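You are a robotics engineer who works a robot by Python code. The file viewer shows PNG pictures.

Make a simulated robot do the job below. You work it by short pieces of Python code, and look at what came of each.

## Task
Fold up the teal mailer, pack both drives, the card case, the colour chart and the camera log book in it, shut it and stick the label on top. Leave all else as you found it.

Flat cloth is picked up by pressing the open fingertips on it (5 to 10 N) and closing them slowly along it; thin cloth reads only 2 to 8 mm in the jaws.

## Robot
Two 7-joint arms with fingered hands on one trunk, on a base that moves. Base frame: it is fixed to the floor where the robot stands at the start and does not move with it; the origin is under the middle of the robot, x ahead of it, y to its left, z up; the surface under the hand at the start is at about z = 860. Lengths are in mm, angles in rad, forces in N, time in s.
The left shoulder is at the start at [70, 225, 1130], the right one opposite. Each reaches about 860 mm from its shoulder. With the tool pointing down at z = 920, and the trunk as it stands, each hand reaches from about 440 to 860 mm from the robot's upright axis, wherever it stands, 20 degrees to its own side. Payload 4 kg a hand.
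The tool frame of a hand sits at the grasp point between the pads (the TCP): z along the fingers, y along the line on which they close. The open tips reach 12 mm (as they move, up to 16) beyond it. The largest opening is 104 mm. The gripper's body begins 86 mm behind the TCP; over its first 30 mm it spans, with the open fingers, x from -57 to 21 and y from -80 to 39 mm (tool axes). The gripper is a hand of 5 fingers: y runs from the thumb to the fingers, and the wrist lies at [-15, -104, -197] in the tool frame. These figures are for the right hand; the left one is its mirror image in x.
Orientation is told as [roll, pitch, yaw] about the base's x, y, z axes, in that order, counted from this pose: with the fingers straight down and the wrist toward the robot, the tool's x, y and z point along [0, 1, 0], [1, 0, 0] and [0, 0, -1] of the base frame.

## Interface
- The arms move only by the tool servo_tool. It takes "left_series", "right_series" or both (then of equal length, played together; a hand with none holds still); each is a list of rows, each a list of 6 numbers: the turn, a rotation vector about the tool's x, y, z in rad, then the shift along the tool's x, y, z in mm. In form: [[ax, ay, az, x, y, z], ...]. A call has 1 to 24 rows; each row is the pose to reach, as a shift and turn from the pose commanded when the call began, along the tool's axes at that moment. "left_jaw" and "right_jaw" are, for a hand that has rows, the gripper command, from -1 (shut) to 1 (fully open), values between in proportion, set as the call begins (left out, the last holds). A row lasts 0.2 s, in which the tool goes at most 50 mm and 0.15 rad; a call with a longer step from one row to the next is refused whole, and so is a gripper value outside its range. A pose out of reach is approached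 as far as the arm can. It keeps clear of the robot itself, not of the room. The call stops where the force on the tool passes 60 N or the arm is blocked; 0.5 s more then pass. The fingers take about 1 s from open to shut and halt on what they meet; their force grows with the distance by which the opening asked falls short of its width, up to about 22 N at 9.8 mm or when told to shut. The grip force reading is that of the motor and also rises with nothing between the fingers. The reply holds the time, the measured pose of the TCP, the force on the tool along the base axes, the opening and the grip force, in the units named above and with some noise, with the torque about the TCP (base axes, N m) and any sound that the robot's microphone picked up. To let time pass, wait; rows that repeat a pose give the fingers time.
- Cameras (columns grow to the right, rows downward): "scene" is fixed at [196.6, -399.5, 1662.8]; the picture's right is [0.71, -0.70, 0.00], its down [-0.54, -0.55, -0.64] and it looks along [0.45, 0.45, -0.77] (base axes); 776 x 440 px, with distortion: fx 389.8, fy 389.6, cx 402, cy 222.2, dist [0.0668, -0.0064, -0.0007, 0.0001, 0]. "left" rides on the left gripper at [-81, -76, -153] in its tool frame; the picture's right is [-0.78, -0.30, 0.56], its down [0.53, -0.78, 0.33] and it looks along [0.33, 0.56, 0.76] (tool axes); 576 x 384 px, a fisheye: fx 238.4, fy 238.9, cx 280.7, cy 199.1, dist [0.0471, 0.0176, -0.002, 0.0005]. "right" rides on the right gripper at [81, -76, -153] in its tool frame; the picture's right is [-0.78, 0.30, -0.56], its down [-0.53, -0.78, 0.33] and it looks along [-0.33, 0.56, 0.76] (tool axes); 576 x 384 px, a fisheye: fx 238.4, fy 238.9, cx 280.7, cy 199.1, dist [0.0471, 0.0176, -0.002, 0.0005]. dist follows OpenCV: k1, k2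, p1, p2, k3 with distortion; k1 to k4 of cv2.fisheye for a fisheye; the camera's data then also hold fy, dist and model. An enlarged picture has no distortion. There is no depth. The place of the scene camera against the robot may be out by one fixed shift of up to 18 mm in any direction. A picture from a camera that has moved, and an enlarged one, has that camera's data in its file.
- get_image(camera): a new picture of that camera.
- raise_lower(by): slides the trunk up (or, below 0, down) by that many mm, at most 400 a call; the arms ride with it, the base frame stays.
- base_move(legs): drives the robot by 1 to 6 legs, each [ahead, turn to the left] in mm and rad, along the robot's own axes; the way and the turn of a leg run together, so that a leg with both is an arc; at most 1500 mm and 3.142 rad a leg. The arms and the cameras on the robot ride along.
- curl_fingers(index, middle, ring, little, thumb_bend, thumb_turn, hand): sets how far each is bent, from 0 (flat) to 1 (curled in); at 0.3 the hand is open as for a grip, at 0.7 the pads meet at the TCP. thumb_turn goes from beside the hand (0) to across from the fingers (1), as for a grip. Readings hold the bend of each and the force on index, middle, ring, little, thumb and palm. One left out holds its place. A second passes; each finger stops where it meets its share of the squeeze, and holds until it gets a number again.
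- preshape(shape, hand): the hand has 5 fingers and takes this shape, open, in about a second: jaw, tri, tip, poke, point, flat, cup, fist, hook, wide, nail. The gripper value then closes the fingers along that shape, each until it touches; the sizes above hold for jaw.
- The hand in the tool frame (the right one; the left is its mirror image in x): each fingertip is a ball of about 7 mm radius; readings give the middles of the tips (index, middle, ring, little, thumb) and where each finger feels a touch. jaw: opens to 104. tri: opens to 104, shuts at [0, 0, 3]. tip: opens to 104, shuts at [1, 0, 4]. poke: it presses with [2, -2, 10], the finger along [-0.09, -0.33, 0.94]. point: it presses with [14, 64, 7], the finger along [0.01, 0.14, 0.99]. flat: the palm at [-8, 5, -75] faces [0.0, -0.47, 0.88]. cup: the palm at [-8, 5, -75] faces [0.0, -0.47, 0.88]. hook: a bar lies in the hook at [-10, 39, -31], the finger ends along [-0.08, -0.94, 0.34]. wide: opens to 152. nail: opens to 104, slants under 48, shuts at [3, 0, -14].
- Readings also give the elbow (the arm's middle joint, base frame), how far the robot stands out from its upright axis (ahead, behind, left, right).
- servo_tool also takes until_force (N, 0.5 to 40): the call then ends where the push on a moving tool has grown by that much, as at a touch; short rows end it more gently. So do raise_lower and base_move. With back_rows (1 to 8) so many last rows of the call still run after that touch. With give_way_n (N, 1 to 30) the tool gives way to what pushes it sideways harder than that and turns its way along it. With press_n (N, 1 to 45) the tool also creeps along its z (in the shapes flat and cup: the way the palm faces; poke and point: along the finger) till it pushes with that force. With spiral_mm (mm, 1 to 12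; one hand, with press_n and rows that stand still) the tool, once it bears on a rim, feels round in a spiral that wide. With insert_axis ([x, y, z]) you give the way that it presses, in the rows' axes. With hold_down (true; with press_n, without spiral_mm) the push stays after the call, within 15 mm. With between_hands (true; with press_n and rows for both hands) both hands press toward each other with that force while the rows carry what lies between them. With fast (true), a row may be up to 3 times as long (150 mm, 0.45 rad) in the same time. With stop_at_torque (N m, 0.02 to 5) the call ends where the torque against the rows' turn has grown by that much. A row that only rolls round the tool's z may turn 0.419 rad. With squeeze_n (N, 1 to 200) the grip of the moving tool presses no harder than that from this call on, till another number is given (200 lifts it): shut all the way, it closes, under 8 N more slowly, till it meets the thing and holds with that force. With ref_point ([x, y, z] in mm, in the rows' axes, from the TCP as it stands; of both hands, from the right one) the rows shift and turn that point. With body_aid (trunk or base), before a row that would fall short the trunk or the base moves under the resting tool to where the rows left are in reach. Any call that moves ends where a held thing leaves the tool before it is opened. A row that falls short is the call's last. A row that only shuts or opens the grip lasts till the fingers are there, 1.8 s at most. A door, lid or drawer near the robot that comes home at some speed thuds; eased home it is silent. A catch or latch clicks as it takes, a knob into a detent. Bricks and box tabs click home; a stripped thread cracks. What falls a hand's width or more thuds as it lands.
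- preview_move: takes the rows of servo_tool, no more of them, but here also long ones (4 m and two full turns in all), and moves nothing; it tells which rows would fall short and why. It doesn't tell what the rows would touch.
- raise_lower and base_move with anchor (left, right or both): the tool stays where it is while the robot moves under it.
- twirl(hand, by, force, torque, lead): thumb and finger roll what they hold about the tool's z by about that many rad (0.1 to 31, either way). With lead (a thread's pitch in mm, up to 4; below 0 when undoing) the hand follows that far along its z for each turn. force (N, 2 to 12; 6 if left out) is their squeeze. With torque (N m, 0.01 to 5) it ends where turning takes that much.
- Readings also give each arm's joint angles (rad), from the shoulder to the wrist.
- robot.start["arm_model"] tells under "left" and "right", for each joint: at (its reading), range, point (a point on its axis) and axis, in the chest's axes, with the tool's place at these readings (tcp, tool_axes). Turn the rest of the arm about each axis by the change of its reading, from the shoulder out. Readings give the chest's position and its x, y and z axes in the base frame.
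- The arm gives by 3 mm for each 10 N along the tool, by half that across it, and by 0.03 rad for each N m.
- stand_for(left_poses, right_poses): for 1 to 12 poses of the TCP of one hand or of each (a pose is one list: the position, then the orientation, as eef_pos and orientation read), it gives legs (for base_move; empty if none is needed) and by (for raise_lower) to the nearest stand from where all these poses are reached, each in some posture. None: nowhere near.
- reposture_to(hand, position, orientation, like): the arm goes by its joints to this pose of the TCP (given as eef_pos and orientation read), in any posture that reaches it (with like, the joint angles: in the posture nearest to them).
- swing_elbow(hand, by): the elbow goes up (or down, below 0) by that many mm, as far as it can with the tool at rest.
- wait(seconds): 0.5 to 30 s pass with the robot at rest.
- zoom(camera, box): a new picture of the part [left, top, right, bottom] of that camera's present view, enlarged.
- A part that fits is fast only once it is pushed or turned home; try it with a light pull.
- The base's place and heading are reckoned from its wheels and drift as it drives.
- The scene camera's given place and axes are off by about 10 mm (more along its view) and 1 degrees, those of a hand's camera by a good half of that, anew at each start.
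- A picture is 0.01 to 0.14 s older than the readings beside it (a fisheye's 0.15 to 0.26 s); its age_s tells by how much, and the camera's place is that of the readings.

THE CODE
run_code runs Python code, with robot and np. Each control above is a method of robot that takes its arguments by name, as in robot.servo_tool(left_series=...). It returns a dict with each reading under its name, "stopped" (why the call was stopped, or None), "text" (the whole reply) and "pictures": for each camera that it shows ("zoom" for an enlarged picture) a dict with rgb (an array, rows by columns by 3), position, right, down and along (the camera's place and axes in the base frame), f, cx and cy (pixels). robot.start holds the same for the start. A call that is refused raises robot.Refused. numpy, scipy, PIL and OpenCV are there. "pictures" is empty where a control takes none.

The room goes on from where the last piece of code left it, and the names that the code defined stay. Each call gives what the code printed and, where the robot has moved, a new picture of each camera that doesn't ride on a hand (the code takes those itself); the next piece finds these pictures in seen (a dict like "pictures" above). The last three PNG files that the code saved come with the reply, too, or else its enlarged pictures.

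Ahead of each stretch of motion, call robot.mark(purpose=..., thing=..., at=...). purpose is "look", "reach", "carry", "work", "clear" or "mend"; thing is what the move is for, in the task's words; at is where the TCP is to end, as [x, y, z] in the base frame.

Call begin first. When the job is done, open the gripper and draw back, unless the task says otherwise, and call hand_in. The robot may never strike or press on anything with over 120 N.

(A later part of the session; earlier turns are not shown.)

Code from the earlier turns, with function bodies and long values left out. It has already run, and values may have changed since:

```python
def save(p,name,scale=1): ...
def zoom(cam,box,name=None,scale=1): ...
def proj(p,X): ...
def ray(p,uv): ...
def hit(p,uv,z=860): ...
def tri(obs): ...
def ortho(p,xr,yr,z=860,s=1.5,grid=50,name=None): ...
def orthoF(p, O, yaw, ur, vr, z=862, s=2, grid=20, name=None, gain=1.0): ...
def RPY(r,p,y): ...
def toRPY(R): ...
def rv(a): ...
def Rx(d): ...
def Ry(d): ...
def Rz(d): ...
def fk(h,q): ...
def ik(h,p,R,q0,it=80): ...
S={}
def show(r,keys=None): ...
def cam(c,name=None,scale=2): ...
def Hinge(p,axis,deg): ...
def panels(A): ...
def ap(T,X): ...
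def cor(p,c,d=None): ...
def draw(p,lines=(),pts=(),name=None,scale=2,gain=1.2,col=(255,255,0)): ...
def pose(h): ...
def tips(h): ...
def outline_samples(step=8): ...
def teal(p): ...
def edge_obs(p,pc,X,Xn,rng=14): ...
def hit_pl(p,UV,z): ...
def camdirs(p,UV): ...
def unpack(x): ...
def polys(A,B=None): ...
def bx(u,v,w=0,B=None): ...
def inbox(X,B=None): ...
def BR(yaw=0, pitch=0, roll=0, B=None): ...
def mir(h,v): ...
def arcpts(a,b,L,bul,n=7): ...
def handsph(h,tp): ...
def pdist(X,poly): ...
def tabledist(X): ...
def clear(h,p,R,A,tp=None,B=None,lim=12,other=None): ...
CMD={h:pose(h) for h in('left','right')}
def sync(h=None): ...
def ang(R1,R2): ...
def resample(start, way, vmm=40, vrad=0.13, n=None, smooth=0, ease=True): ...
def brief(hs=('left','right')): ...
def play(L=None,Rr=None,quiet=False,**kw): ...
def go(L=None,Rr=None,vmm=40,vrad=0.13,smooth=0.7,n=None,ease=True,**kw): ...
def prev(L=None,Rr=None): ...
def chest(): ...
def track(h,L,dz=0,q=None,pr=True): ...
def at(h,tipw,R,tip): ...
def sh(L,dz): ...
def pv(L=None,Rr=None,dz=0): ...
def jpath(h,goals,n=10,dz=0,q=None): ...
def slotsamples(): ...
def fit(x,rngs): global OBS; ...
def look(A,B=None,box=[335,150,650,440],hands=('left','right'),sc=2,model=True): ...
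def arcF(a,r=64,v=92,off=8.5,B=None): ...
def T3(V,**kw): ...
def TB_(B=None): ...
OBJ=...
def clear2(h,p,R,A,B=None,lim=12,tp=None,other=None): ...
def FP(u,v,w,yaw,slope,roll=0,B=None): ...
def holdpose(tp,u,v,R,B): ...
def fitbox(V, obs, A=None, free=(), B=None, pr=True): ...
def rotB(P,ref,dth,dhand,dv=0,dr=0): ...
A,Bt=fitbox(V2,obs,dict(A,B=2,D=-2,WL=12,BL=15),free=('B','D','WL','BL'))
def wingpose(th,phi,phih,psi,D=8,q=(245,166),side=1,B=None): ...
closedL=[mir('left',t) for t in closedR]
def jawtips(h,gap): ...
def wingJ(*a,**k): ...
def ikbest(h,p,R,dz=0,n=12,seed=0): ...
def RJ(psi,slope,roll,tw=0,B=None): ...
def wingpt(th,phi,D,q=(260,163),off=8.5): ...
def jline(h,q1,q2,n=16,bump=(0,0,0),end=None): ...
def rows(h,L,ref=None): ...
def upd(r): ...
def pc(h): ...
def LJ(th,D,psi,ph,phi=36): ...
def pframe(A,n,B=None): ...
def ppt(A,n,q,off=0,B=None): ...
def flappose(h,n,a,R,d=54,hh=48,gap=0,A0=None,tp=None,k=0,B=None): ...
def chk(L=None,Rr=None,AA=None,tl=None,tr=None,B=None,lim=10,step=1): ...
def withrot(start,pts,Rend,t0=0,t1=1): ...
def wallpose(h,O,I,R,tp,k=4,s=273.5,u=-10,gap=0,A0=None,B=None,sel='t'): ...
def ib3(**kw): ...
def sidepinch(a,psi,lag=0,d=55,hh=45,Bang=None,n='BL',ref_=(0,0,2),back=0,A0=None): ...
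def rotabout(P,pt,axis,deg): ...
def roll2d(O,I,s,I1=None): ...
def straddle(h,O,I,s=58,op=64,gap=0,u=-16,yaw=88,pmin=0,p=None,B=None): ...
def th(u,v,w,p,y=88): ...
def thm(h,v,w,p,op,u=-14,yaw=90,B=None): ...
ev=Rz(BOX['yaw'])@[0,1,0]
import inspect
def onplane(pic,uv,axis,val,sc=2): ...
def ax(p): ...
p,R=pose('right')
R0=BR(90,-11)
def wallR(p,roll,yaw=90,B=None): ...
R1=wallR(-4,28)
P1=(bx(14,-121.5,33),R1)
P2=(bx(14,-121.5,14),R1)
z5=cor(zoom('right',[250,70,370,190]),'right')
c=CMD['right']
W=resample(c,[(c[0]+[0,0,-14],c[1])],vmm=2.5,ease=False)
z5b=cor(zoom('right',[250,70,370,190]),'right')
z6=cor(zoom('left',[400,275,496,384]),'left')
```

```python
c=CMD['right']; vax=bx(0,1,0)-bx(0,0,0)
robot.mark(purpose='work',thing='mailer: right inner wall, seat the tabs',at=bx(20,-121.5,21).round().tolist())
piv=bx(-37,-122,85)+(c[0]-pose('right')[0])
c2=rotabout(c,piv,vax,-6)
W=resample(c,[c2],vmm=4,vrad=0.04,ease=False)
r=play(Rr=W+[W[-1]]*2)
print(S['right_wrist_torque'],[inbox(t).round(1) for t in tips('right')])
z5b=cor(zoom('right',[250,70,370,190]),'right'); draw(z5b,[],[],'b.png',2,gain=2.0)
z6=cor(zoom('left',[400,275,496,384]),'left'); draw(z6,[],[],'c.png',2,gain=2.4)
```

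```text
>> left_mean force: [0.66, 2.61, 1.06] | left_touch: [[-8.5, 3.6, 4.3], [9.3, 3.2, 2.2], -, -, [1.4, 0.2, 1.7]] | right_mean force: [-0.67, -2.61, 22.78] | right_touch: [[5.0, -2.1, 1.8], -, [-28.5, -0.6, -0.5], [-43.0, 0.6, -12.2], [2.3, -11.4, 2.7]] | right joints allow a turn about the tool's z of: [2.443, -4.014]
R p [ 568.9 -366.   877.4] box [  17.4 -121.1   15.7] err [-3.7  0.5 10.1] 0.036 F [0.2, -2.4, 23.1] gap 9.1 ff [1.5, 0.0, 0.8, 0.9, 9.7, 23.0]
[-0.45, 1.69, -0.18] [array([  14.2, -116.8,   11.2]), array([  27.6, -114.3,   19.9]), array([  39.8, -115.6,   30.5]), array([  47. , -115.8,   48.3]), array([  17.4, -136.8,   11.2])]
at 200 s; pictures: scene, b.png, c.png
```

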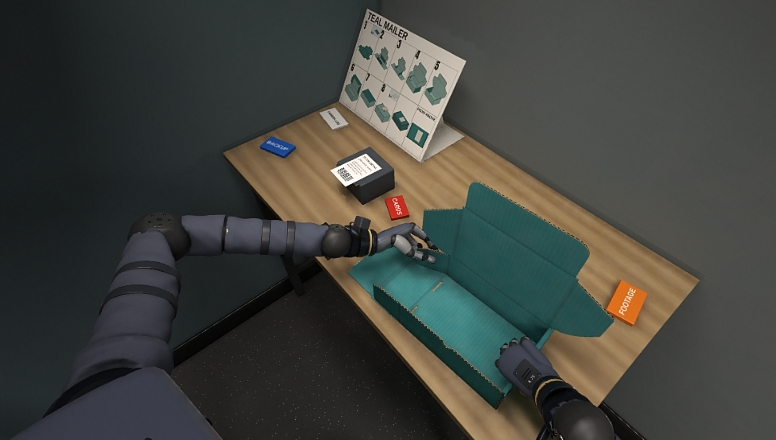

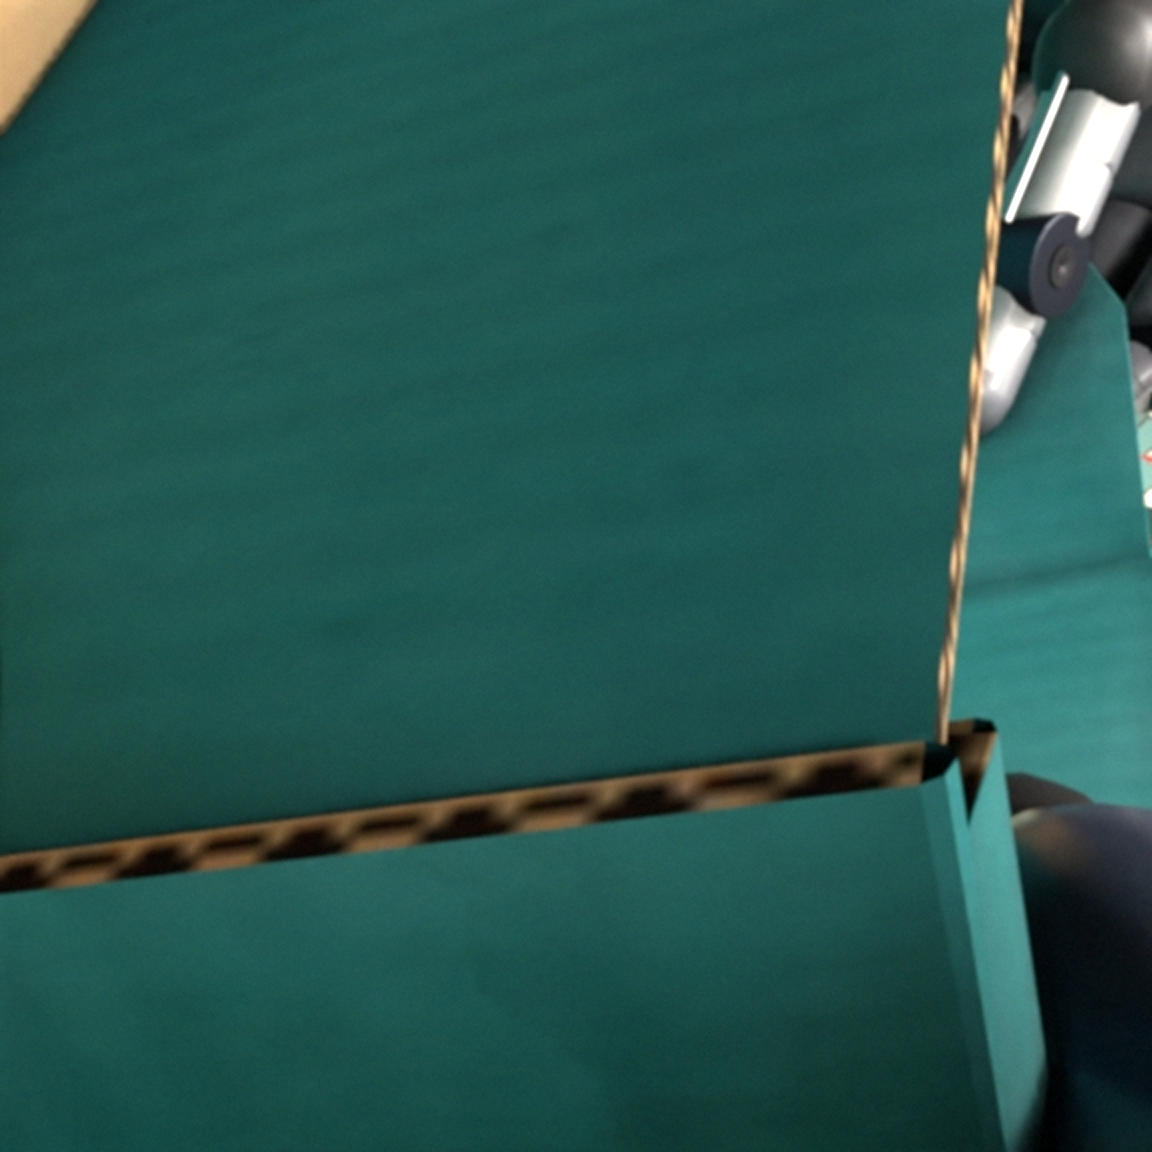

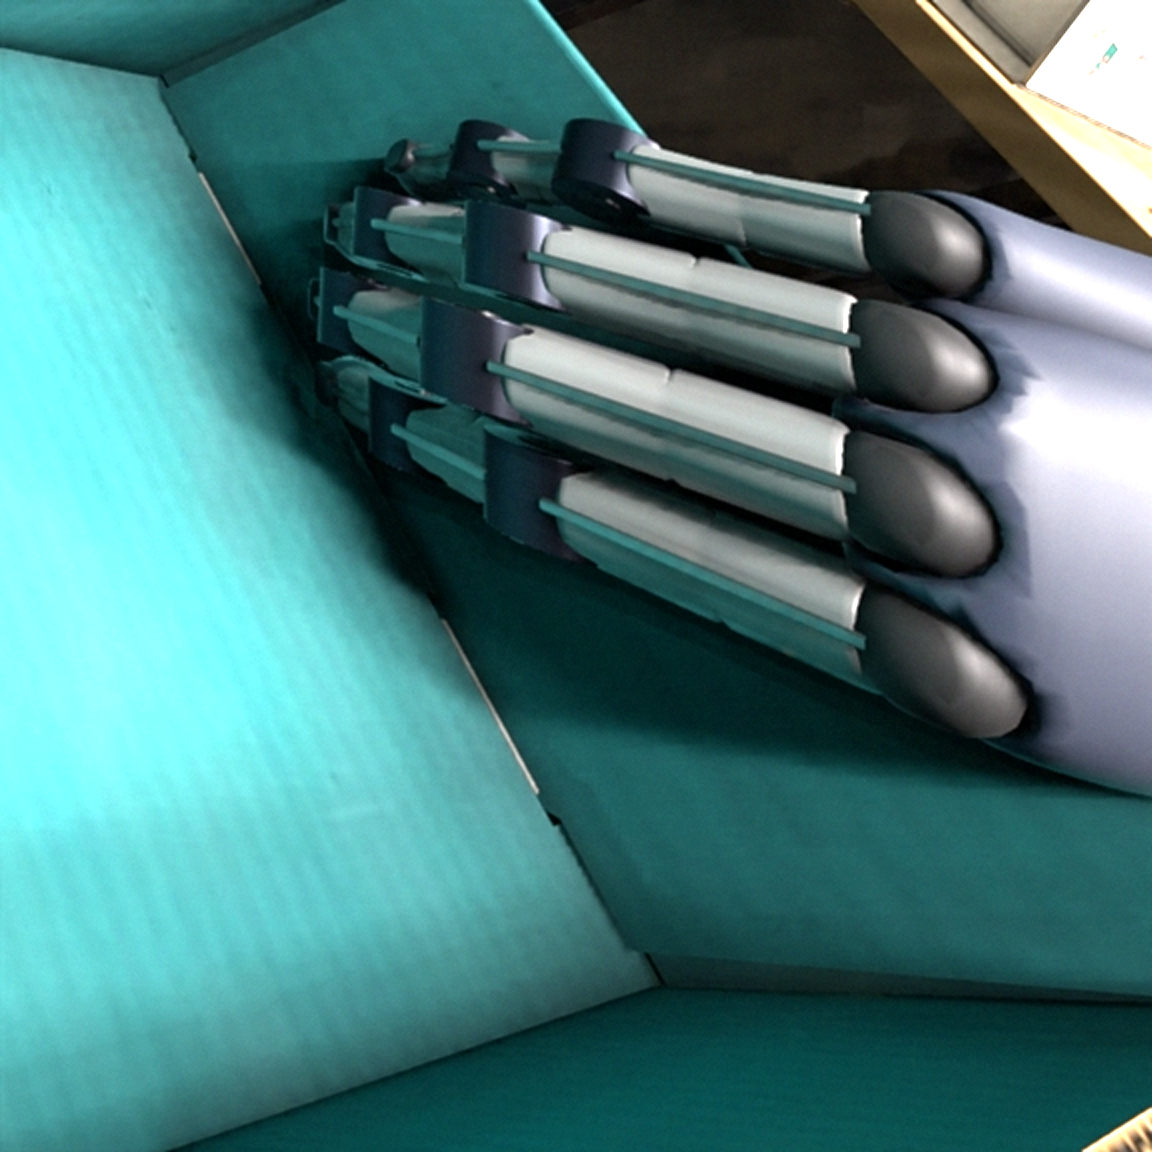

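```python
A.update(D=-17,F=90,B=90)
V=look(A,model=False)
```

```text
at 200 s; pictures: a.png, b.png, c.png
```

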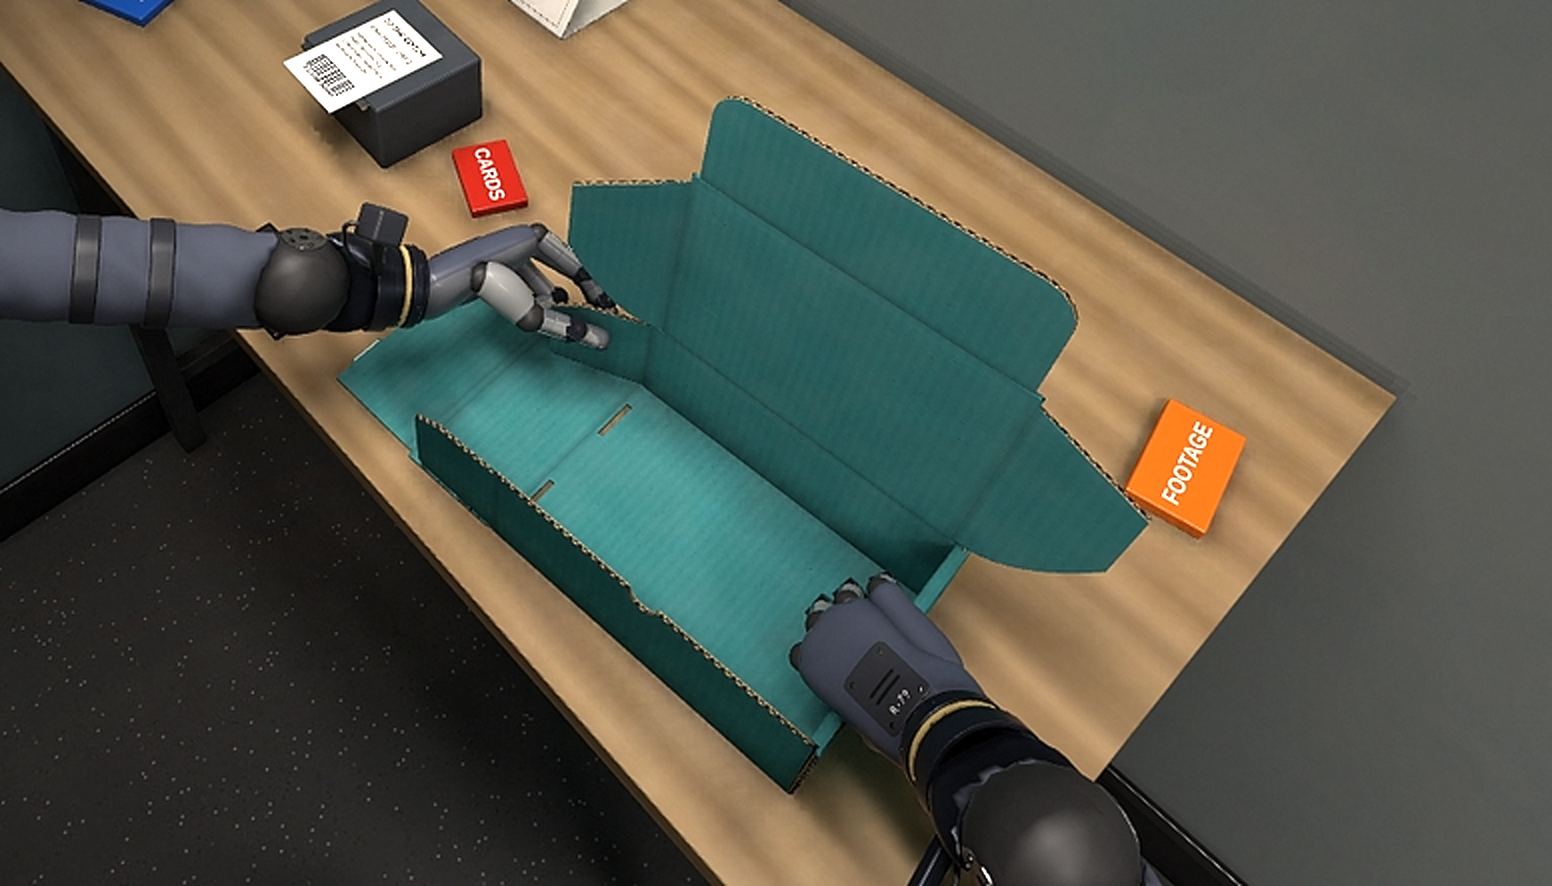

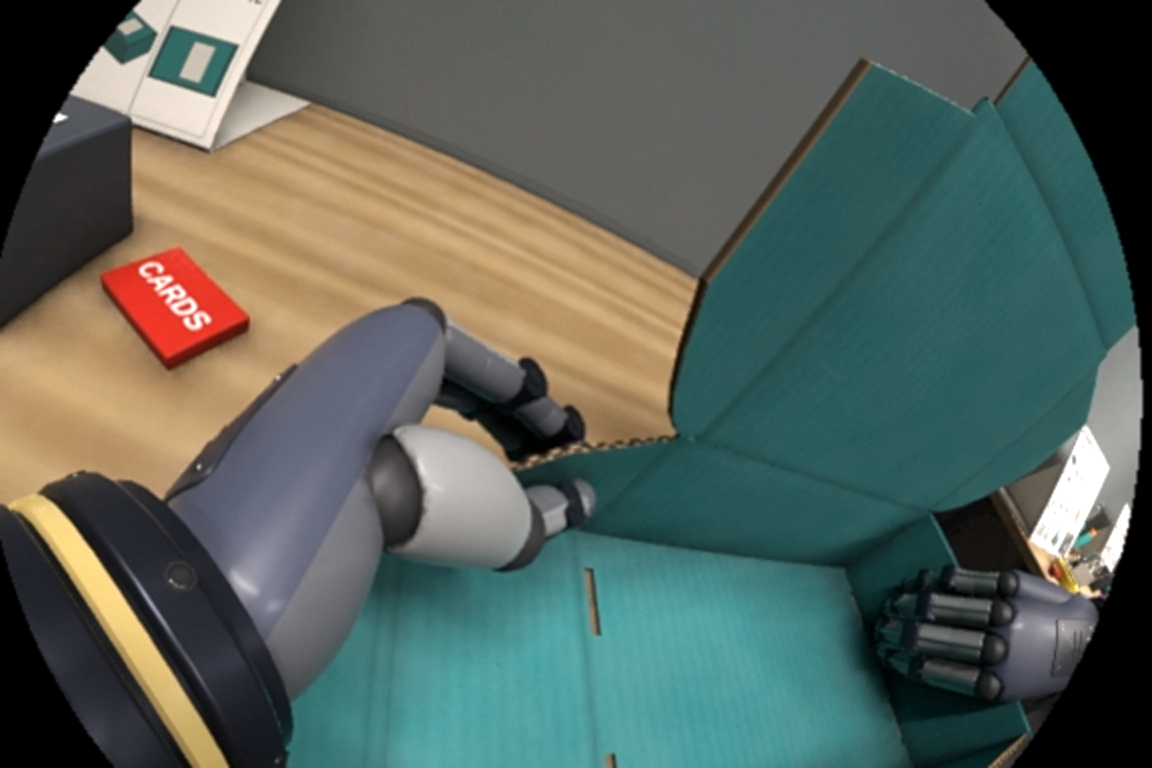

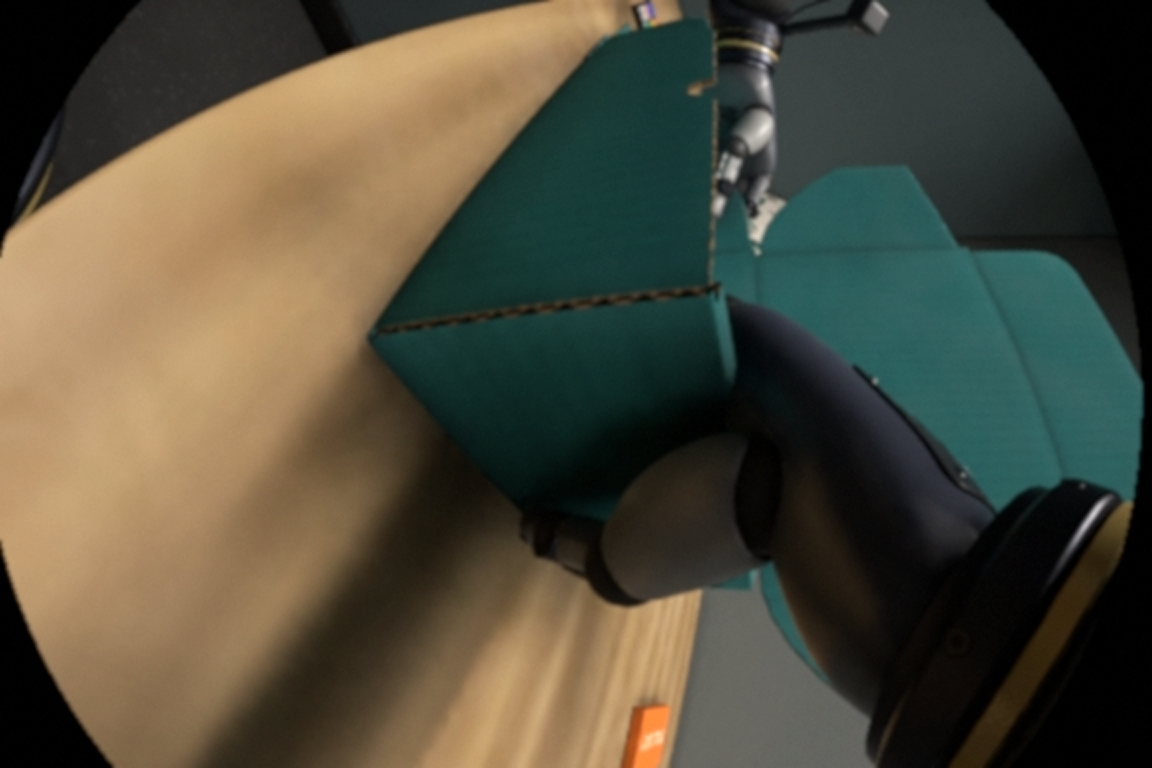

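```python
obs=[('scene',(791,793),'base',(-84,-127)),('scene',(642,383),'base',(83,124)),('scene',(337,378),'IL',(-80,298)),('scene',(409,456),'OL',(-84.7,210)),
('scene',(817,748),'F',(-168,-123)),('scene',(417,415),'FL',(-150,201)),('scene',(649,325),'B',(168,123)),('scene',(963,548),'B',(168,-123)),
('scene',(697,174),'D',(330,117)),('scene',(1044,399),'D',(330,-117)),('scene',(573,184),'WL',(298,191)),('scene',(1149,521),'WR',(298,-191)),('scene',(1107,571),'WR',(238,-191)),
('left',(580,532),'base',(82,124)),('left',(680,437),'B',(168,123)),('left',(987,98),'D',(330,117)),('left',(865,60),'WL',(298,191)),('left',(702,280),'WL',(238,191)),('left',(512,467),'BL',(162.5,175)),
('right',(370,338),'base',(-84,-127)),('right',(718,287),'F',(-168,-123)),('right',(968,249),'D',(330,117)),('right',(906,166),'WL',(298,191)),('right',(757,255),'B',(168,123))]
A,BOX=fitbox(V,obs,A,free=('F','B','D','WL','WR','BL','FL'))
eu=bx(1,0,0)-bx(0,0,0); ev=bx(0,1,0)-bx(0,0,0)
brief()
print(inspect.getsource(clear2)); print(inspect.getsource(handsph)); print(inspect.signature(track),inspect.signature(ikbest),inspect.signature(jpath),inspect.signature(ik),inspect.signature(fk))
```

```text
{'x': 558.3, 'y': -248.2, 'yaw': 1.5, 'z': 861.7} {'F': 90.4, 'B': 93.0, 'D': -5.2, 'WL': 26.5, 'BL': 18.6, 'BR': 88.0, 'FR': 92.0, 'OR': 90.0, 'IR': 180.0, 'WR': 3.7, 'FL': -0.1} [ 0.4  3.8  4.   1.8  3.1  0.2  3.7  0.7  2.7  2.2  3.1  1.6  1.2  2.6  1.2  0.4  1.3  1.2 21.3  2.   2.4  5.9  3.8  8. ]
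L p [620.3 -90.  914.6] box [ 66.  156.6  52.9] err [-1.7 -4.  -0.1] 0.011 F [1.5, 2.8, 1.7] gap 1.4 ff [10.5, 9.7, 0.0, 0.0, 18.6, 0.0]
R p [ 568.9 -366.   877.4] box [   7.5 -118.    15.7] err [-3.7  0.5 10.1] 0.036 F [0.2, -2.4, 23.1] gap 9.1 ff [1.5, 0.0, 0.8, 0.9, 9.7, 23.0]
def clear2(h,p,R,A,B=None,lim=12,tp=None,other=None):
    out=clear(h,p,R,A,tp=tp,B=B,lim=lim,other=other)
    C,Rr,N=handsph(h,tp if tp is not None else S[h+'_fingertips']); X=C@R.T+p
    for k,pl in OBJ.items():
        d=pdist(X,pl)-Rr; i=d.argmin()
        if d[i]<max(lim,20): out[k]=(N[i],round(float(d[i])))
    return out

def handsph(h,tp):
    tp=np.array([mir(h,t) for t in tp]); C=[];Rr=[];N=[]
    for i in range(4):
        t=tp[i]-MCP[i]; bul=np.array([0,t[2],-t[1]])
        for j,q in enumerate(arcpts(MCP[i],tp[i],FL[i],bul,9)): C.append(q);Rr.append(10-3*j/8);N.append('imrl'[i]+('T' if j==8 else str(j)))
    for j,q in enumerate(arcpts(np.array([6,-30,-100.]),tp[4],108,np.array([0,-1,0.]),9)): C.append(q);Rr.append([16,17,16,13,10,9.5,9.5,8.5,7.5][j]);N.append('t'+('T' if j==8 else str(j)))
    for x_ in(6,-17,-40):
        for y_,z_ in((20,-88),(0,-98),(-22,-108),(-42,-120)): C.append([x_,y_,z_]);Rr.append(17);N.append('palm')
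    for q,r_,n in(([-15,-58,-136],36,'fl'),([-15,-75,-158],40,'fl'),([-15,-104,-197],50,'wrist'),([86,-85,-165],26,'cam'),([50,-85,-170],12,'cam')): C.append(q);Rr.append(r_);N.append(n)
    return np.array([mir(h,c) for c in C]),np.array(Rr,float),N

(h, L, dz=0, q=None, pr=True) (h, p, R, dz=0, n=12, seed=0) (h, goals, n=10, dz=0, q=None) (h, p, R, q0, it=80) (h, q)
at 200 s; pictures: none, as the robot has not moved
```

```python
print(OBJ.keys())
A.update(B=91,D=-4,BL=19,FL=0,F=90.4)
def carry(P,B0,B1):
    T=TB_(B1)@np.linalg.inv(TB_(B0)); return (ap(T,P[0]),T[:3,:3]@P[1])
def boxlerp(B0,B1,t): return {k:B0[k]+(B1[k]-B0[k])*t for k in B0}
B1=dict(BOX,x=565,y=-252,yaw=20)
pR=pose('right'); pL=pose('left')
WL_=[carry(pL,BOX,boxlerp(BOX,B1,t)) for t in np.linspace(0.2,1,5)]
WR_=[carry(pR,BOX,boxlerp(BOX,B1,t)) for t in np.linspace(0.2,1,5)]
pv(WL_,WR_)
print(track('right',WR_)); print(track('left',WL_))
for nm,q in (('IL',(-80,298)),('IL',(0,298)),('IL',(80,298)),('OL',(-85,210)),('base',(-83,126))):
    X=ppt(A,nm,q,0,B1)[0]; print(nm,q,X.round(),'overhang',round(437+0.068*X[1]-X[0]))
```

```text
dict_keys(['printer', 'label', 'cards', 'chart'])
every row is in reach
  q [ 0.81  0.99 -0.93  2.07  1.15 -0.86 -0.69] e 0 0.00 margin 0.44 elbow [ 219. -492. 1005.] wrist [ 419. -258. 1046.]
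  q [ 0.8   0.97 -0.9   2.01  1.26 -0.87 -0.84] e 0 0.00 margin 0.50 elbow [ 222. -488. 1001.] wrist [ 434. -266. 1046.]
  q [ 0.8   0.94 -0.86  1.95  1.36 -0.9  -0.99] e 0 0.00 margin 0.56 elbow [ 227. -482.  996.] wrist [ 450. -272. 1046.]
  q [ 0.79  0.9  -0.83  1.88  1.44 -0.95 -1.12] e 0 0.00 margin 0.63 elbow [ 233. -475.  989.] wrist [ 467. -278. 1046.]
  q [ 0.8   0.86 -0.79  1.81  1.51 -1.01 -1.25] e 0 0.00 margin 0.70 elbow [ 241. -466.  983.] wrist [ 483. -283. 1046.]
[ 0.8   0.86 -0.79  1.81  1.51 -1.01 -1.25]
  q [ 0.86  0.92 -1.1   1.78  0.98 -0.3   1.46] e 0 0.00 margin 0.74 elbow [238. 477. 999.] wrist [475. 277. 981.]
  q [ 0.54  0.79 -0.66  1.85  0.89 -0.53  1.35] e 0 0.00 margin 0.66 elbow [207. 451. 932.] wrist [455. 271. 981.]
  q [ 0.38  0.67 -0.45  1.93  0.77 -0.67  1.32] e 0 0.00 margin 0.59 elbow [184. 422. 891.] wrist [437. 265. 981.]
  q [ 0.28  0.57 -0.34  2.    0.64 -0.76  1.33] e 0 0.00 margin 0.52 elbow [166. 398. 866.] wrist [418. 257. 981.]
  q [ 0.21  0.5  -0.28  2.06  0.53 -0.83  1.37] e 0 0.00 margin 0.45 elbow [151. 378. 849.] wrist [400. 249. 981.]
[ 0.21  0.5  -0.28  2.06  0.53 -0.83  1.37]
IL (-80, 298) [391.  -4. 862.] overhang 46
IL (0, 298) [465.  23. 862.] overhang -26
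IL (80, 298) [539.  50. 862.] overhang -98
OL (-85, 210) [416. -87. 862.] overhang 15
base (-83, 126) [ 446. -164.  862.] overhang -20
at 200 s; pictures: scene
```

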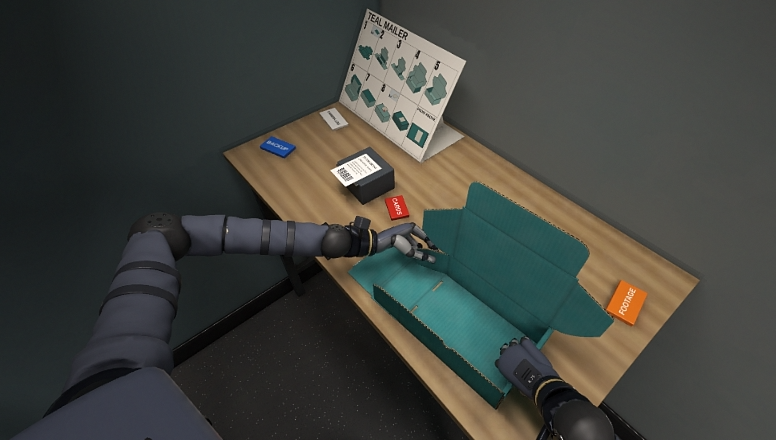

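```python
A2=dict(A,WL=0,D=-20)
oth=(WR_[-1][0],WR_[-1][1],S['right_fingertips'])
q=np.array([0.21,0.5,-0.28,2.06,0.53,-0.83,1.37])
print('BL')
for a in (19,40,65,90,115,137):
    t=(a-19)/118; R=BR(-78+22*t,-48-7*t,0,B1)
    P,AA,n=flappose('left','BL',a,R,A0=A2,B=B1)
    print(a,inbox(P[0],B1).round(),n,clear2('left',*P,AA,B=B1,lim=10,tp=closedL,other=oth)); q=track('left',[P],q=q)
print('FL')
A3=dict(A2,BL=90)
for a in (0,25,50,75,100,120,137):
    t=a/137; R=BR(-40-38*t,-50,0,B1)
    P,AA,n=flappose('left','FL',a,R,A0=A3,B=B1)
    print(a,inbox(P[0],B1).round(),n,clear2('left',*P,AA,B=B1,lim=10,tp=closedL,other=oth)); q=track('left',[P],q=q)
print('wall')
A4=dict(A3,FL=90)
t64L=jawtips('left',64); print(t64L)
for O,I,u,p_ in ((0,0,-58,-57),(15,0,-50,-57),(40,0,-30,-54),(65,0,-15,-48),(88,0,-12,-42),(90,45,-12,-35),(90,95,-12,-20)):
    R=BR(-80,p_,0,B1); P,AA,n=wallpose('left',O,I,R,t64L,u=u,A0=A4,B=B1)
    print(O,I,inbox(P[0],B1).round(),n,clear2('left',*P,AA,B=B1,lim=10,tp=t64L,other=oth)); q=track('left',[P],q=q)
```

```text
BL
19 [ 76. 183.  44.] i6 {'BL': ('i6', 0)}
  q [ 1.05  0.99 -1.35  1.51 -0.13  0.69  1.31] e 0 0.00 margin 1.01 elbow [ 244.  489. 1036.] wrist [515. 357. 960.]
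40 [ 57. 176.  44.] iT {'BL': ('iT', 1)}
  q [ 0.89  1.03 -1.19  1.65 -0.18  0.55  1.33] e 0 0.00 margin 0.86 elbow [ 220.  497. 1019.] wrist [482. 344. 955.]
65 [ 39. 160.  43.] iT {'BL': ('iT', 1)}
  q [ 0.78  1.04 -1.12  1.79 -0.12  0.38  1.23] e 0 0.00 margin 0.73 elbow [ 204.  500. 1006.] wrist [450. 319. 949.]
90 [ 30. 139.  43.] iT {'BL': ('iT', 1)}
  q [ 0.68  1.   -1.05  1.88 -0.02  0.21  1.08] e 0 0.00 margin 0.63 elbow [199. 494. 988.] wrist [428. 289. 943.]
115 [ 31. 115.  43.] iT {'BL': ('iT', 1)}
  q [ 0.58  0.91 -0.95  1.92  0.07  0.07  0.91] e 0 0.00 margin 0.59 elbow [197. 476. 958.] wrist [417. 257. 937.]
137 [ 36. 100.  43.] rT {'B': ('lT', 6), 'BL': ('rT', 0)}
  q [ 0.49  0.81 -0.85  1.94  0.12 -0.03  0.77] e 0 0.00 margin 0.57 elbow [192. 455. 927.] wrist [411. 234. 932.]
FL
0 [-111.  183.   45.] r7 {'FL': ('r7', 0)}
  q [-0.43  0.81 -0.28  2.47 -0.27 -0.35  0.81] e 33 0.06 margin 0.04 elbow [ -9. 459. 911.] wrist [222. 253. 936.]
25 [-74. 185.  44.] m7 {'FL': ('m7', 0)}
  q [-0.22  0.97 -0.33  2.4  -0.09 -0.22  0.85] e 0 0.00 margin 0.11 elbow [ 46. 493. 939.] wrist [267. 274. 952.]
50 [-47. 173.  44.] m7 {'FL': ('m7', 0)}
  q [ 0.06  1.06 -0.54  2.27  0.08 -0.09  0.81] e 0 0.00 margin 0.25 elbow [ 97. 508. 962.] wrist [314. 285. 952.]
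75 [-31. 152.  44.] iT {'FL': ('iT', 1)}
  q [ 0.4   1.1  -0.85  2.15  0.22  0.02  0.77] e 0 0.00 margin 0.37 elbow [146. 512. 985.] wrist [354. 284. 952.]
100 [-25. 129.  44.] iT {'FL': ('iT', 1), 'BL': ('r7', 6)}
  q [ 0.71  1.08 -1.15  2.05  0.22  0.14  0.84] e 0 0.00 margin 0.46 elbow [ 187.  508. 1006.] wrist [386. 275. 952.]
120 [-27. 111.  44.] iT {'FL': ('iT', 1), 'BL': ('lT', -3)}
  q [ 0.85  1.04 -1.28  1.99  0.09  0.22  0.99] e 0 0.00 margin 0.53 elbow [ 211.  500. 1013.] wrist [406. 265. 952.]
137 [-34.  96.  44.] iT {'FL': ('iT', 1), 'BL': ('l6', -2)}
  q [ 0.9   1.   -1.32  1.95 -0.04  0.28  1.13] e 0 0.00 margin 0.56 elbow [ 225.  492. 1013.] wrist [418. 256. 952.]
wall
[array([-6.  , 39.  ,  3.38]), array([11., 39.,  4.]), array([27.62, 40.  ,  0.  ]), array([ 42.62,  38.92, -16.31]), array([ -0.  , -40.  ,   2.38])]
0 0 [-54. 249.  17.] t6 {'IL': ('t6', 0), 'table': ('tT', 9)}
  q [ 0.4   1.25 -0.93  1.79  0.07  0.85  0.95] e 0 0.00 margin 0.72 elbow [ 127.  533. 1027.] wrist [381. 410. 898.]
15 0 [-46. 247.  61.] t6 {'IL': ('t6', 0)}
  q [ 0.43  1.3  -0.85  1.86  0.04  0.8   1.07] e 0 0.00 margin 0.65 elbow [ 125.  539. 1042.] wrist [389. 409. 942.]
40 0 [-26. 219. 120.] tT {'IL': ('tT', 0)}
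  q [ 0.67  1.28 -0.91  1.93 -0.11  0.66  1.36] e 0 0.00 margin 0.58 elbow [ 147.  537. 1054.] wrist [ 414.  384. 1013.]
65 0 [-10. 168. 159.] tT {'IL': ('tT', 0)}
  q [ 1.12  1.2  -1.21  1.97 -0.36  0.51  1.74] e 0 0.00 margin 0.55 elbow [ 196.  526. 1077.] wrist [ 439.  332. 1074.]
88 0 [ -7. 110. 173.] tT {'IL': ('tT', 0)}
  q [ 1.55  1.05 -1.61  1.97 -0.47  0.35  1.98] e 0 0.00 margin 0.54 elbow [ 250.  502. 1127.] wrist [ 454.  268. 1111.]
90 45 [ -6.  58. 159.] tT {'IL': ('tT', 0)}
  q [ 1.88  0.83 -1.99  1.93 -0.25  0.2   1.9 ] e 0 0.00 margin 0.58 elbow [ 297.  456. 1195.] wrist [ 466.  206. 1122.]
90 95 [ -5.  27. 108.] tT {'IL': ('tT', 0)}
  q [ 2.1   0.5  -2.31  1.84  0.05  0.17  1.81] e 0 0.00 margin 0.25 elbow [ 332.  371. 1269.] wrist [ 483.  145. 1118.]
at 200 s; pictures: none, as the robot has not moved
```

```python
tpL=[np.array(t) for t in S['left_fingertips']]; tpL[0]=np.array([-10,7,4.]); tpL[1]=np.array([9,7,3.]); tpL[4]=np.array([0,-7,3.])
q=np.array([0.49,0.81,-0.85,1.94,0.12,-0.03,0.77])
print('FL')
for a,yw,pt in ((0,-68,-45),(25,-68,-45),(50,-70,-46),(75,-74,-48),(100,-78,-50),(120,-82,-50),(137,-86,-50)):
    R=BR(yw,pt,0,B1)
    P,AA,n=flappose('left','FL',a,R,A0=A3,B=B1,tp=tpL,k=1)
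    print(a,inbox(P[0],B1).round(),n,clear2('left',*P,AA,B=B1,lim=10,tp=tpL,other=oth)); q=track('left',[P],q=q)
print('BL')
for a in (19,40,65,90,115,137):
    t=(a-19)/118; R=BR(-78+22*t,-48-7*t,0,B1)
    P,AA,n=flappose('left','BL',a,R,A0=A2,B=B1,tp=tpL)
    print(a,inbox(P[0],B1).round(),n,clear2('left',*P,AA,B=B1,lim=10,tp=tpL,other=oth)); q=track('left',[P],q=q)
print('wing')
for W_,D_,qq in ((26,-4,(262,176)),(5,-8,(262,176)),(-15,-13,(262,174)),(-12,-26,(262,150)),(-5,-38,(262,122))):
    AA=dict(A,WL=W_,D=D_); X,M=ppt(AA,'WL',qq,8.5,B1); R=BR(-40,-52,0,B1); P=at('left',X,R,tpL[1])
    print(W_,D_,inbox(X,B1).round(),inbox(P[0],B1).round(),clear2('left',*P,AA,B=B1,lim=10,tp=tpL,other=oth)); q=track('left',[P],q=q)
```

```text
FL
0 [-102.  177.   44.] m6 {'FL': ('m6', 0)}
  q [ 0.39  1.33 -0.92  2.31  0.23  0.11  0.8 ] e 0 0.00 margin 0.21 elbow [ 117.  541. 1047.] wrist [306. 306. 971.]
25 [-80. 177.  44.] m6 {'FL': ('m6', 0)}
  q [ 0.56  1.31 -1.06  2.24  0.17  0.13  0.9 ] e 0 0.00 margin 0.27 elbow [ 133.  539. 1048.] wrist [328. 310. 971.]
50 [-59. 167.  44.] m6 {'FL': ('m6', 0)}
  q [ 0.71  1.25 -1.18  2.15  0.06  0.19  1.03] e 0 0.00 margin 0.36 elbow [ 155.  532. 1043.] wrist [357. 308. 967.]
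75 [-43. 149.  44.] m7 {'FL': ('m7', 0)}
  q [ 0.77  1.16 -1.21  2.04 -0.06  0.28  1.15] e 0 0.00 margin 0.47 elbow [ 179.  520. 1029.] wrist [388. 300. 959.]
100 [-36. 132.  43.] iT {'FL': ('iT', 0)}
  q [ 0.78  1.08 -1.19  1.96 -0.15  0.37  1.22] e 0 0.00 margin 0.56 elbow [ 196.  507. 1014.] wrist [411. 292. 951.]
120 [-35. 118.  43.] iT {'FL': ('iT', 0)}
  q [ 0.82  1.02 -1.21  1.9  -0.24  0.44  1.32] e 0 0.00 margin 0.62 elbow [ 213.  497. 1008.] wrist [429. 281. 951.]
137 [-37. 104.  43.] iT {'FL': ('iT', 0)}
  q [ 0.85  0.97 -1.22  1.85 -0.3   0.51  1.38] e 0 0.00 margin 0.66 elbow [ 227.  486. 1003.] wrist [444. 271. 951.]
BL
19 [ 80. 183.  44.] iT {'BL': ('iT', 1)}
  q [ 0.92  0.95 -1.14  1.49 -0.32  0.72  1.45] e 0 0.00 margin 1.02 elbow [ 238.  483. 1012.] wrist [518. 359. 960.]
40 [ 61. 177.  44.] iT {'BL': ('iT', 1)}
  q [ 0.83  1.01 -1.11  1.63 -0.27  0.57  1.4 ] e 0 0.00 margin 0.88 elbow [ 218.  494. 1009.] wrist [486. 345. 955.]
65 [ 43. 161.  43.] iT {'BL': ('iT', 1)}
  q [ 0.76  1.03 -1.08  1.77 -0.18  0.39  1.28] e 0 0.00 margin 0.74 elbow [ 204.  498. 1002.] wrist [454. 321. 949.]
90 [ 34. 140.  43.] iT {'BL': ('iT', 1)}
  q [ 0.68  1.   -1.04  1.87 -0.06  0.22  1.12] e 0 0.00 margin 0.65 elbow [199. 493. 987.] wrist [431. 291. 943.]
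115 [ 34. 117.  43.] iT {'BL': ('iT', 1)}
  q [ 0.59  0.91 -0.95  1.91  0.04  0.08  0.94] e 0 0.00 margin 0.60 elbow [198. 476. 959.] wrist [420. 260. 937.]
137 [ 39. 102.  43.] m7 {'BL': ('m7', 0)}
  q [ 0.5   0.82 -0.86  1.93  0.1  -0.02  0.8 ] e 0 0.00 margin 0.59 elbow [194. 456. 929.] wrist [414. 237. 932.]
wing
26 -4 [ 52. 163. 177.] [ 41. 161. 174.] {'WL': ('m7', 0)}
  q [ 0.56  0.93 -0.6   2.28  0.29 -0.6   0.82] e 0 0.00 margin 0.23 elbow [194. 483. 966.] wrist [ 367.  248. 1074.]
5 -8 [ 78. 172. 177.] [ 67. 169. 173.] {'WL': ('mT', 1)}
  q [ 0.59  0.92 -0.59  2.19  0.38 -0.54  0.73] e 0 0.00 margin 0.32 elbow [199. 481. 967.] wrist [ 391.  261. 1073.]
-15 -13 [105. 171. 172.] [ 94. 169. 169.] {'WL': ('mT', 0)}
  q [ 0.63  0.88 -0.61  2.09  0.44 -0.5   0.65] e 0 0.00 margin 0.42 elbow [212. 472. 964.] wrist [ 418.  265. 1069.]
-12 -26 [118. 148. 168.] [107. 146. 164.] {'WL': ('mT', 1)}
  q [ 0.66  0.78 -0.63  2.04  0.43 -0.53  0.6 ] e 0 0.00 margin 0.48 elbow [231. 449. 949.] wrist [ 434.  244. 1064.]
-5 -38 [129. 121. 162.] [118. 118. 158.] {'D': ('mT', 2), 'WL': ('mT', 1)}
  q [ 0.69  0.68 -0.66  1.97  0.38 -0.55  0.57] e 0 0.00 margin 0.54 elbow [250. 422. 936.] wrist [ 450.  218. 1058.]
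at 200 s; pictures: none, as the robot has not moved
```

```python
pR=pose('right'); pL=pose('left'); B0=dict(BOX)
pR0=(pR[0]+[0,0,0.5],pR[1])
ts=[0.04,0.14,0.3,0.5,0.7,0.86,0.96,1.0]
WL_=[pL,pL]+[carry(pL,B0,boxlerp(B0,B1,t)) for t in ts]
cR=CMD['right']
WR_=resample(cR,[pR0],n=2,ease=False)+[carry(pR0,B0,boxlerp(B0,B1,t)) for t in ts]
e=WR_[-1]; WR_+=[(e[0]-[0,0,5],e[1]),(e[0]-[0,0,10],e[1])]; WL_+=[WL_[-1]]*2
robot.mark(purpose='work',thing='mailer: turn it for the left side',at=WR_[-1][0].round().tolist())
play(WL_,WR_,right_jaw=-1,squeeze_n=200)
BOX.update(B1); eu=bx(1,0,0)-bx(0,0,0); ev=bx(0,1,0)-bx(0,0,0)
V=look(A)
```

```text
>> left_touch: [[-9.0, 4.3, 3.8], [8.5, 2.7, 4.2], -, -, [1.4, 0.6, 2.2]] | right_touch: [[3.1, -1.0, 2.2], [-9.7, -0.6, 1.9], [-27.8, -0.6, -0.4], [-42.6, -0.4, -12.1], [1.9, -10.7, 2.8]] | left joints allow a turn about the tool's z of: [6.283, -2.793] | right joints allow a turn about the tool's z of: [2.618, -3.491]
L p [570.4 -84.8 915.3] box [ 16.3 163.1  53.6] err [-3.1 -2.5  0.7] 0.01 F [0.8, 2.9, 0.7] gap 1.5 ff [11.9, 9.5, 0.1, 0.0, 18.6, 0.1]
R p [ 611.3 -360.4  878.1] box [  50.  -113.5   16.4] err [-1.1 -0.1 10.2] 0.019 F [-4.4, -5.3, 18.7] gap 5.5 ff [10.2, 3.3, 2.6, 1.3, 22.7, 12.7]
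at 203 s; pictures: scene, a.png, b.png, c.png
```

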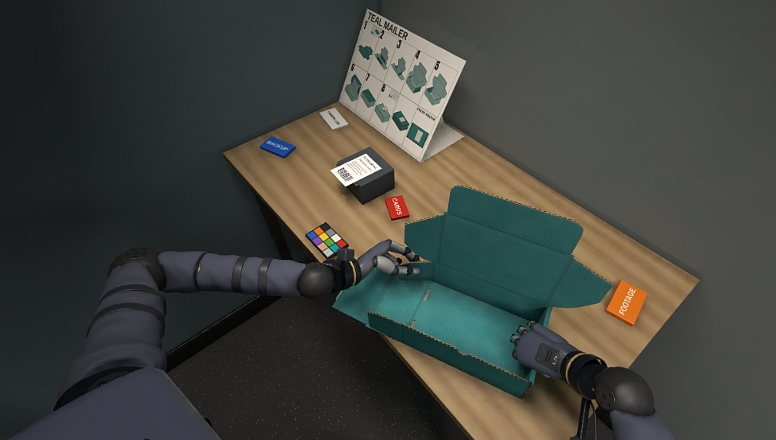

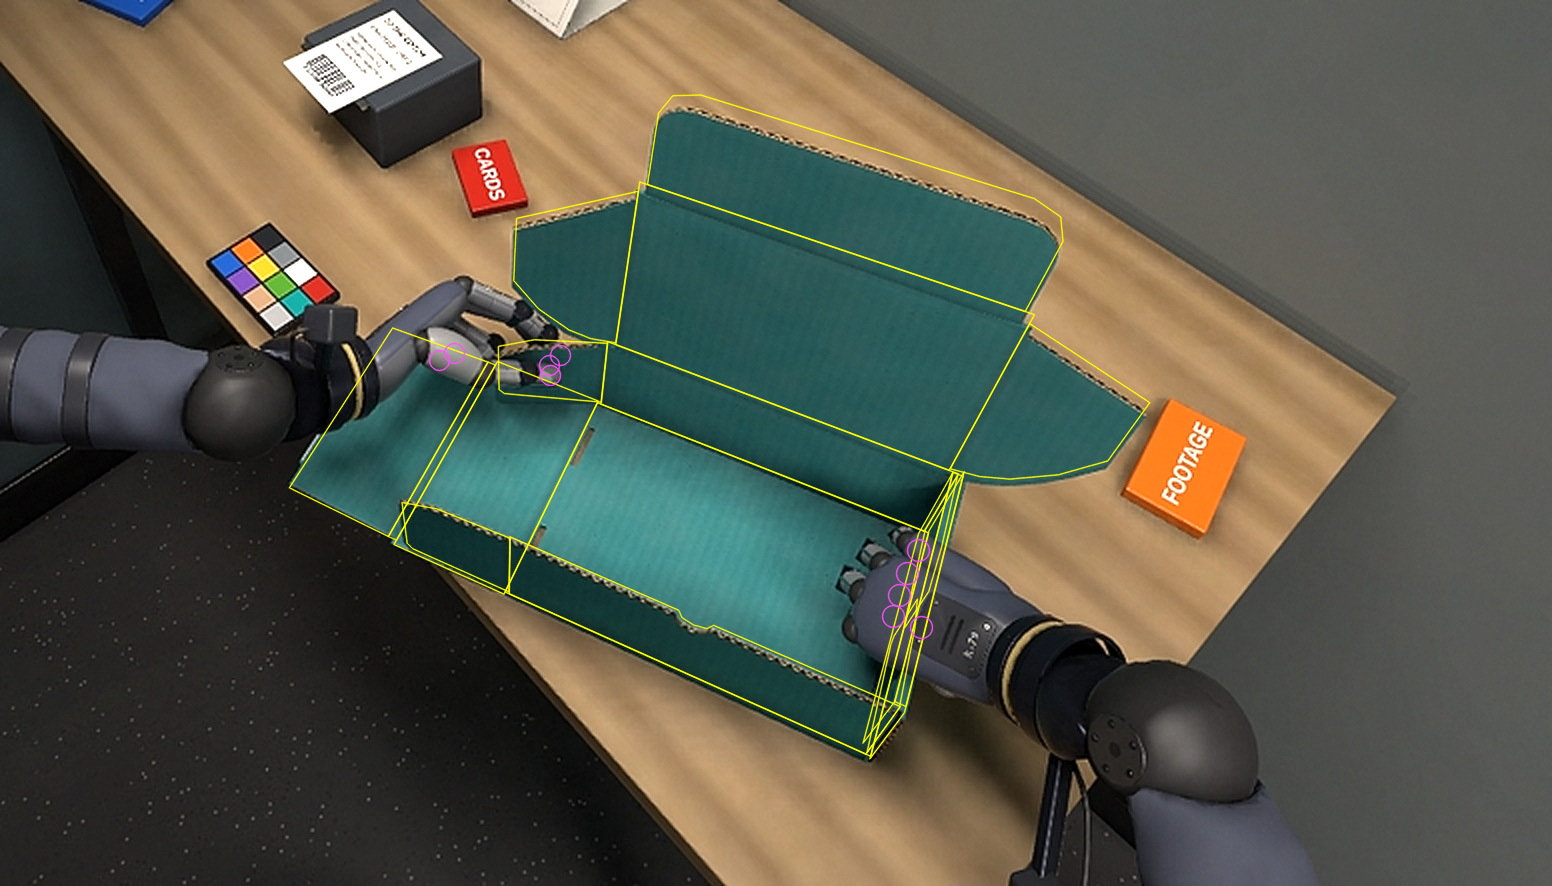

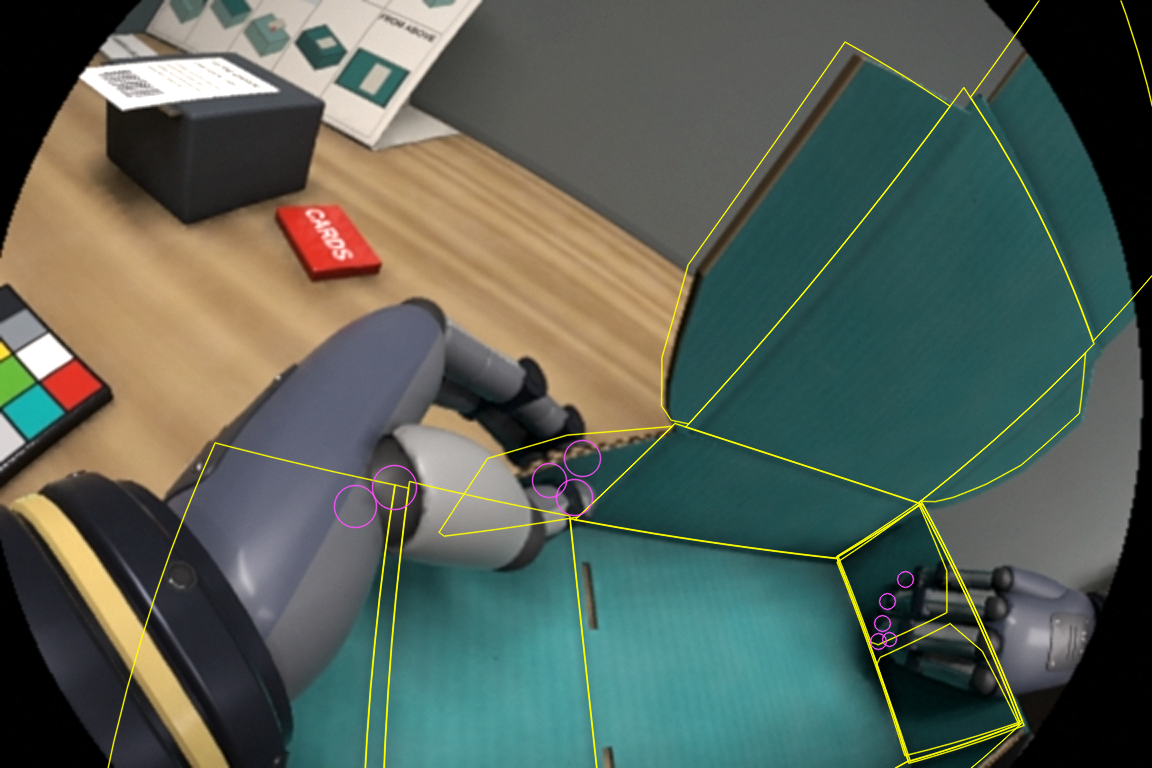

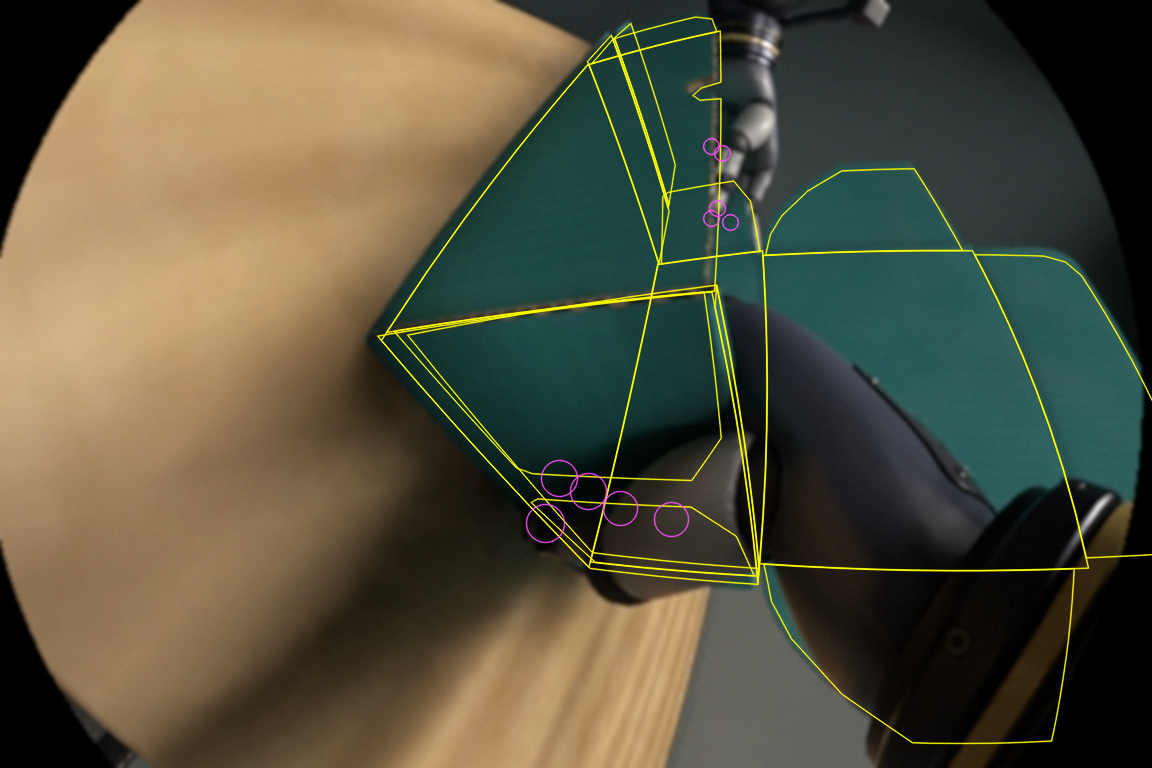

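```python
A.update(D=-2.5)
sync('left'); c=CMD['left']; Rw=BR(-40,-52)
p1=c[0]-c[1][:,2]*48
W1=resample(c,[(c[0]-c[1][:,2]*2,c[1])],n=2,ease=False)
way=withrot((p1,c[1]),[bx(25,205,125),bx(12,172,165),bx(28,162,174)],Rw,0,0.9)
W2=resample(W1[-1],[(p1,c[1])]+way,vmm=30,vrad=0.13,smooth=0.6)
W3=resample(W2[-1],[(bx(67,169,173),Rw),(bx(96,170,169),Rw),(bx(109,147,164),Rw),(bx(120,119,158),Rw)],vmm=16,smooth=0.5)
print(len(W1),len(W2),len(W3))
tO=[t+np.array([0,13 if i<2 else (-13 if i==4 else 0),0]) for i,t in enumerate(tpL)]
chk(L=W1+W2,tl=tO,lim=8)
pv(L=(W1+W2)[:24])
```

```text
2 13 9
0 [('L', [62.0, 156.0, 54.0], {'BL': ('r6', 5)})]
1 [('L', [62.0, 157.0, 54.0], {'BL': ('iT', 5)})]
2 [('L', [58.0, 170.0, 61.0], {'BL': ('iT', 6)})]
11 [('L', [17.0, 185.0, 150.0], {'WL': ('m7', 5)})]
12 [('L', [15.0, 177.0, 158.0], {'WL': ('m7', 6)})]
13 [('L', [20.0, 168.0, 168.0], {'WL': ('m7', 8)})]
14 [('L', [28.0, 162.0, 174.0], {'WL': ('m7', 6)})]
every row is in reach
at 203 s; pictures: scene
```

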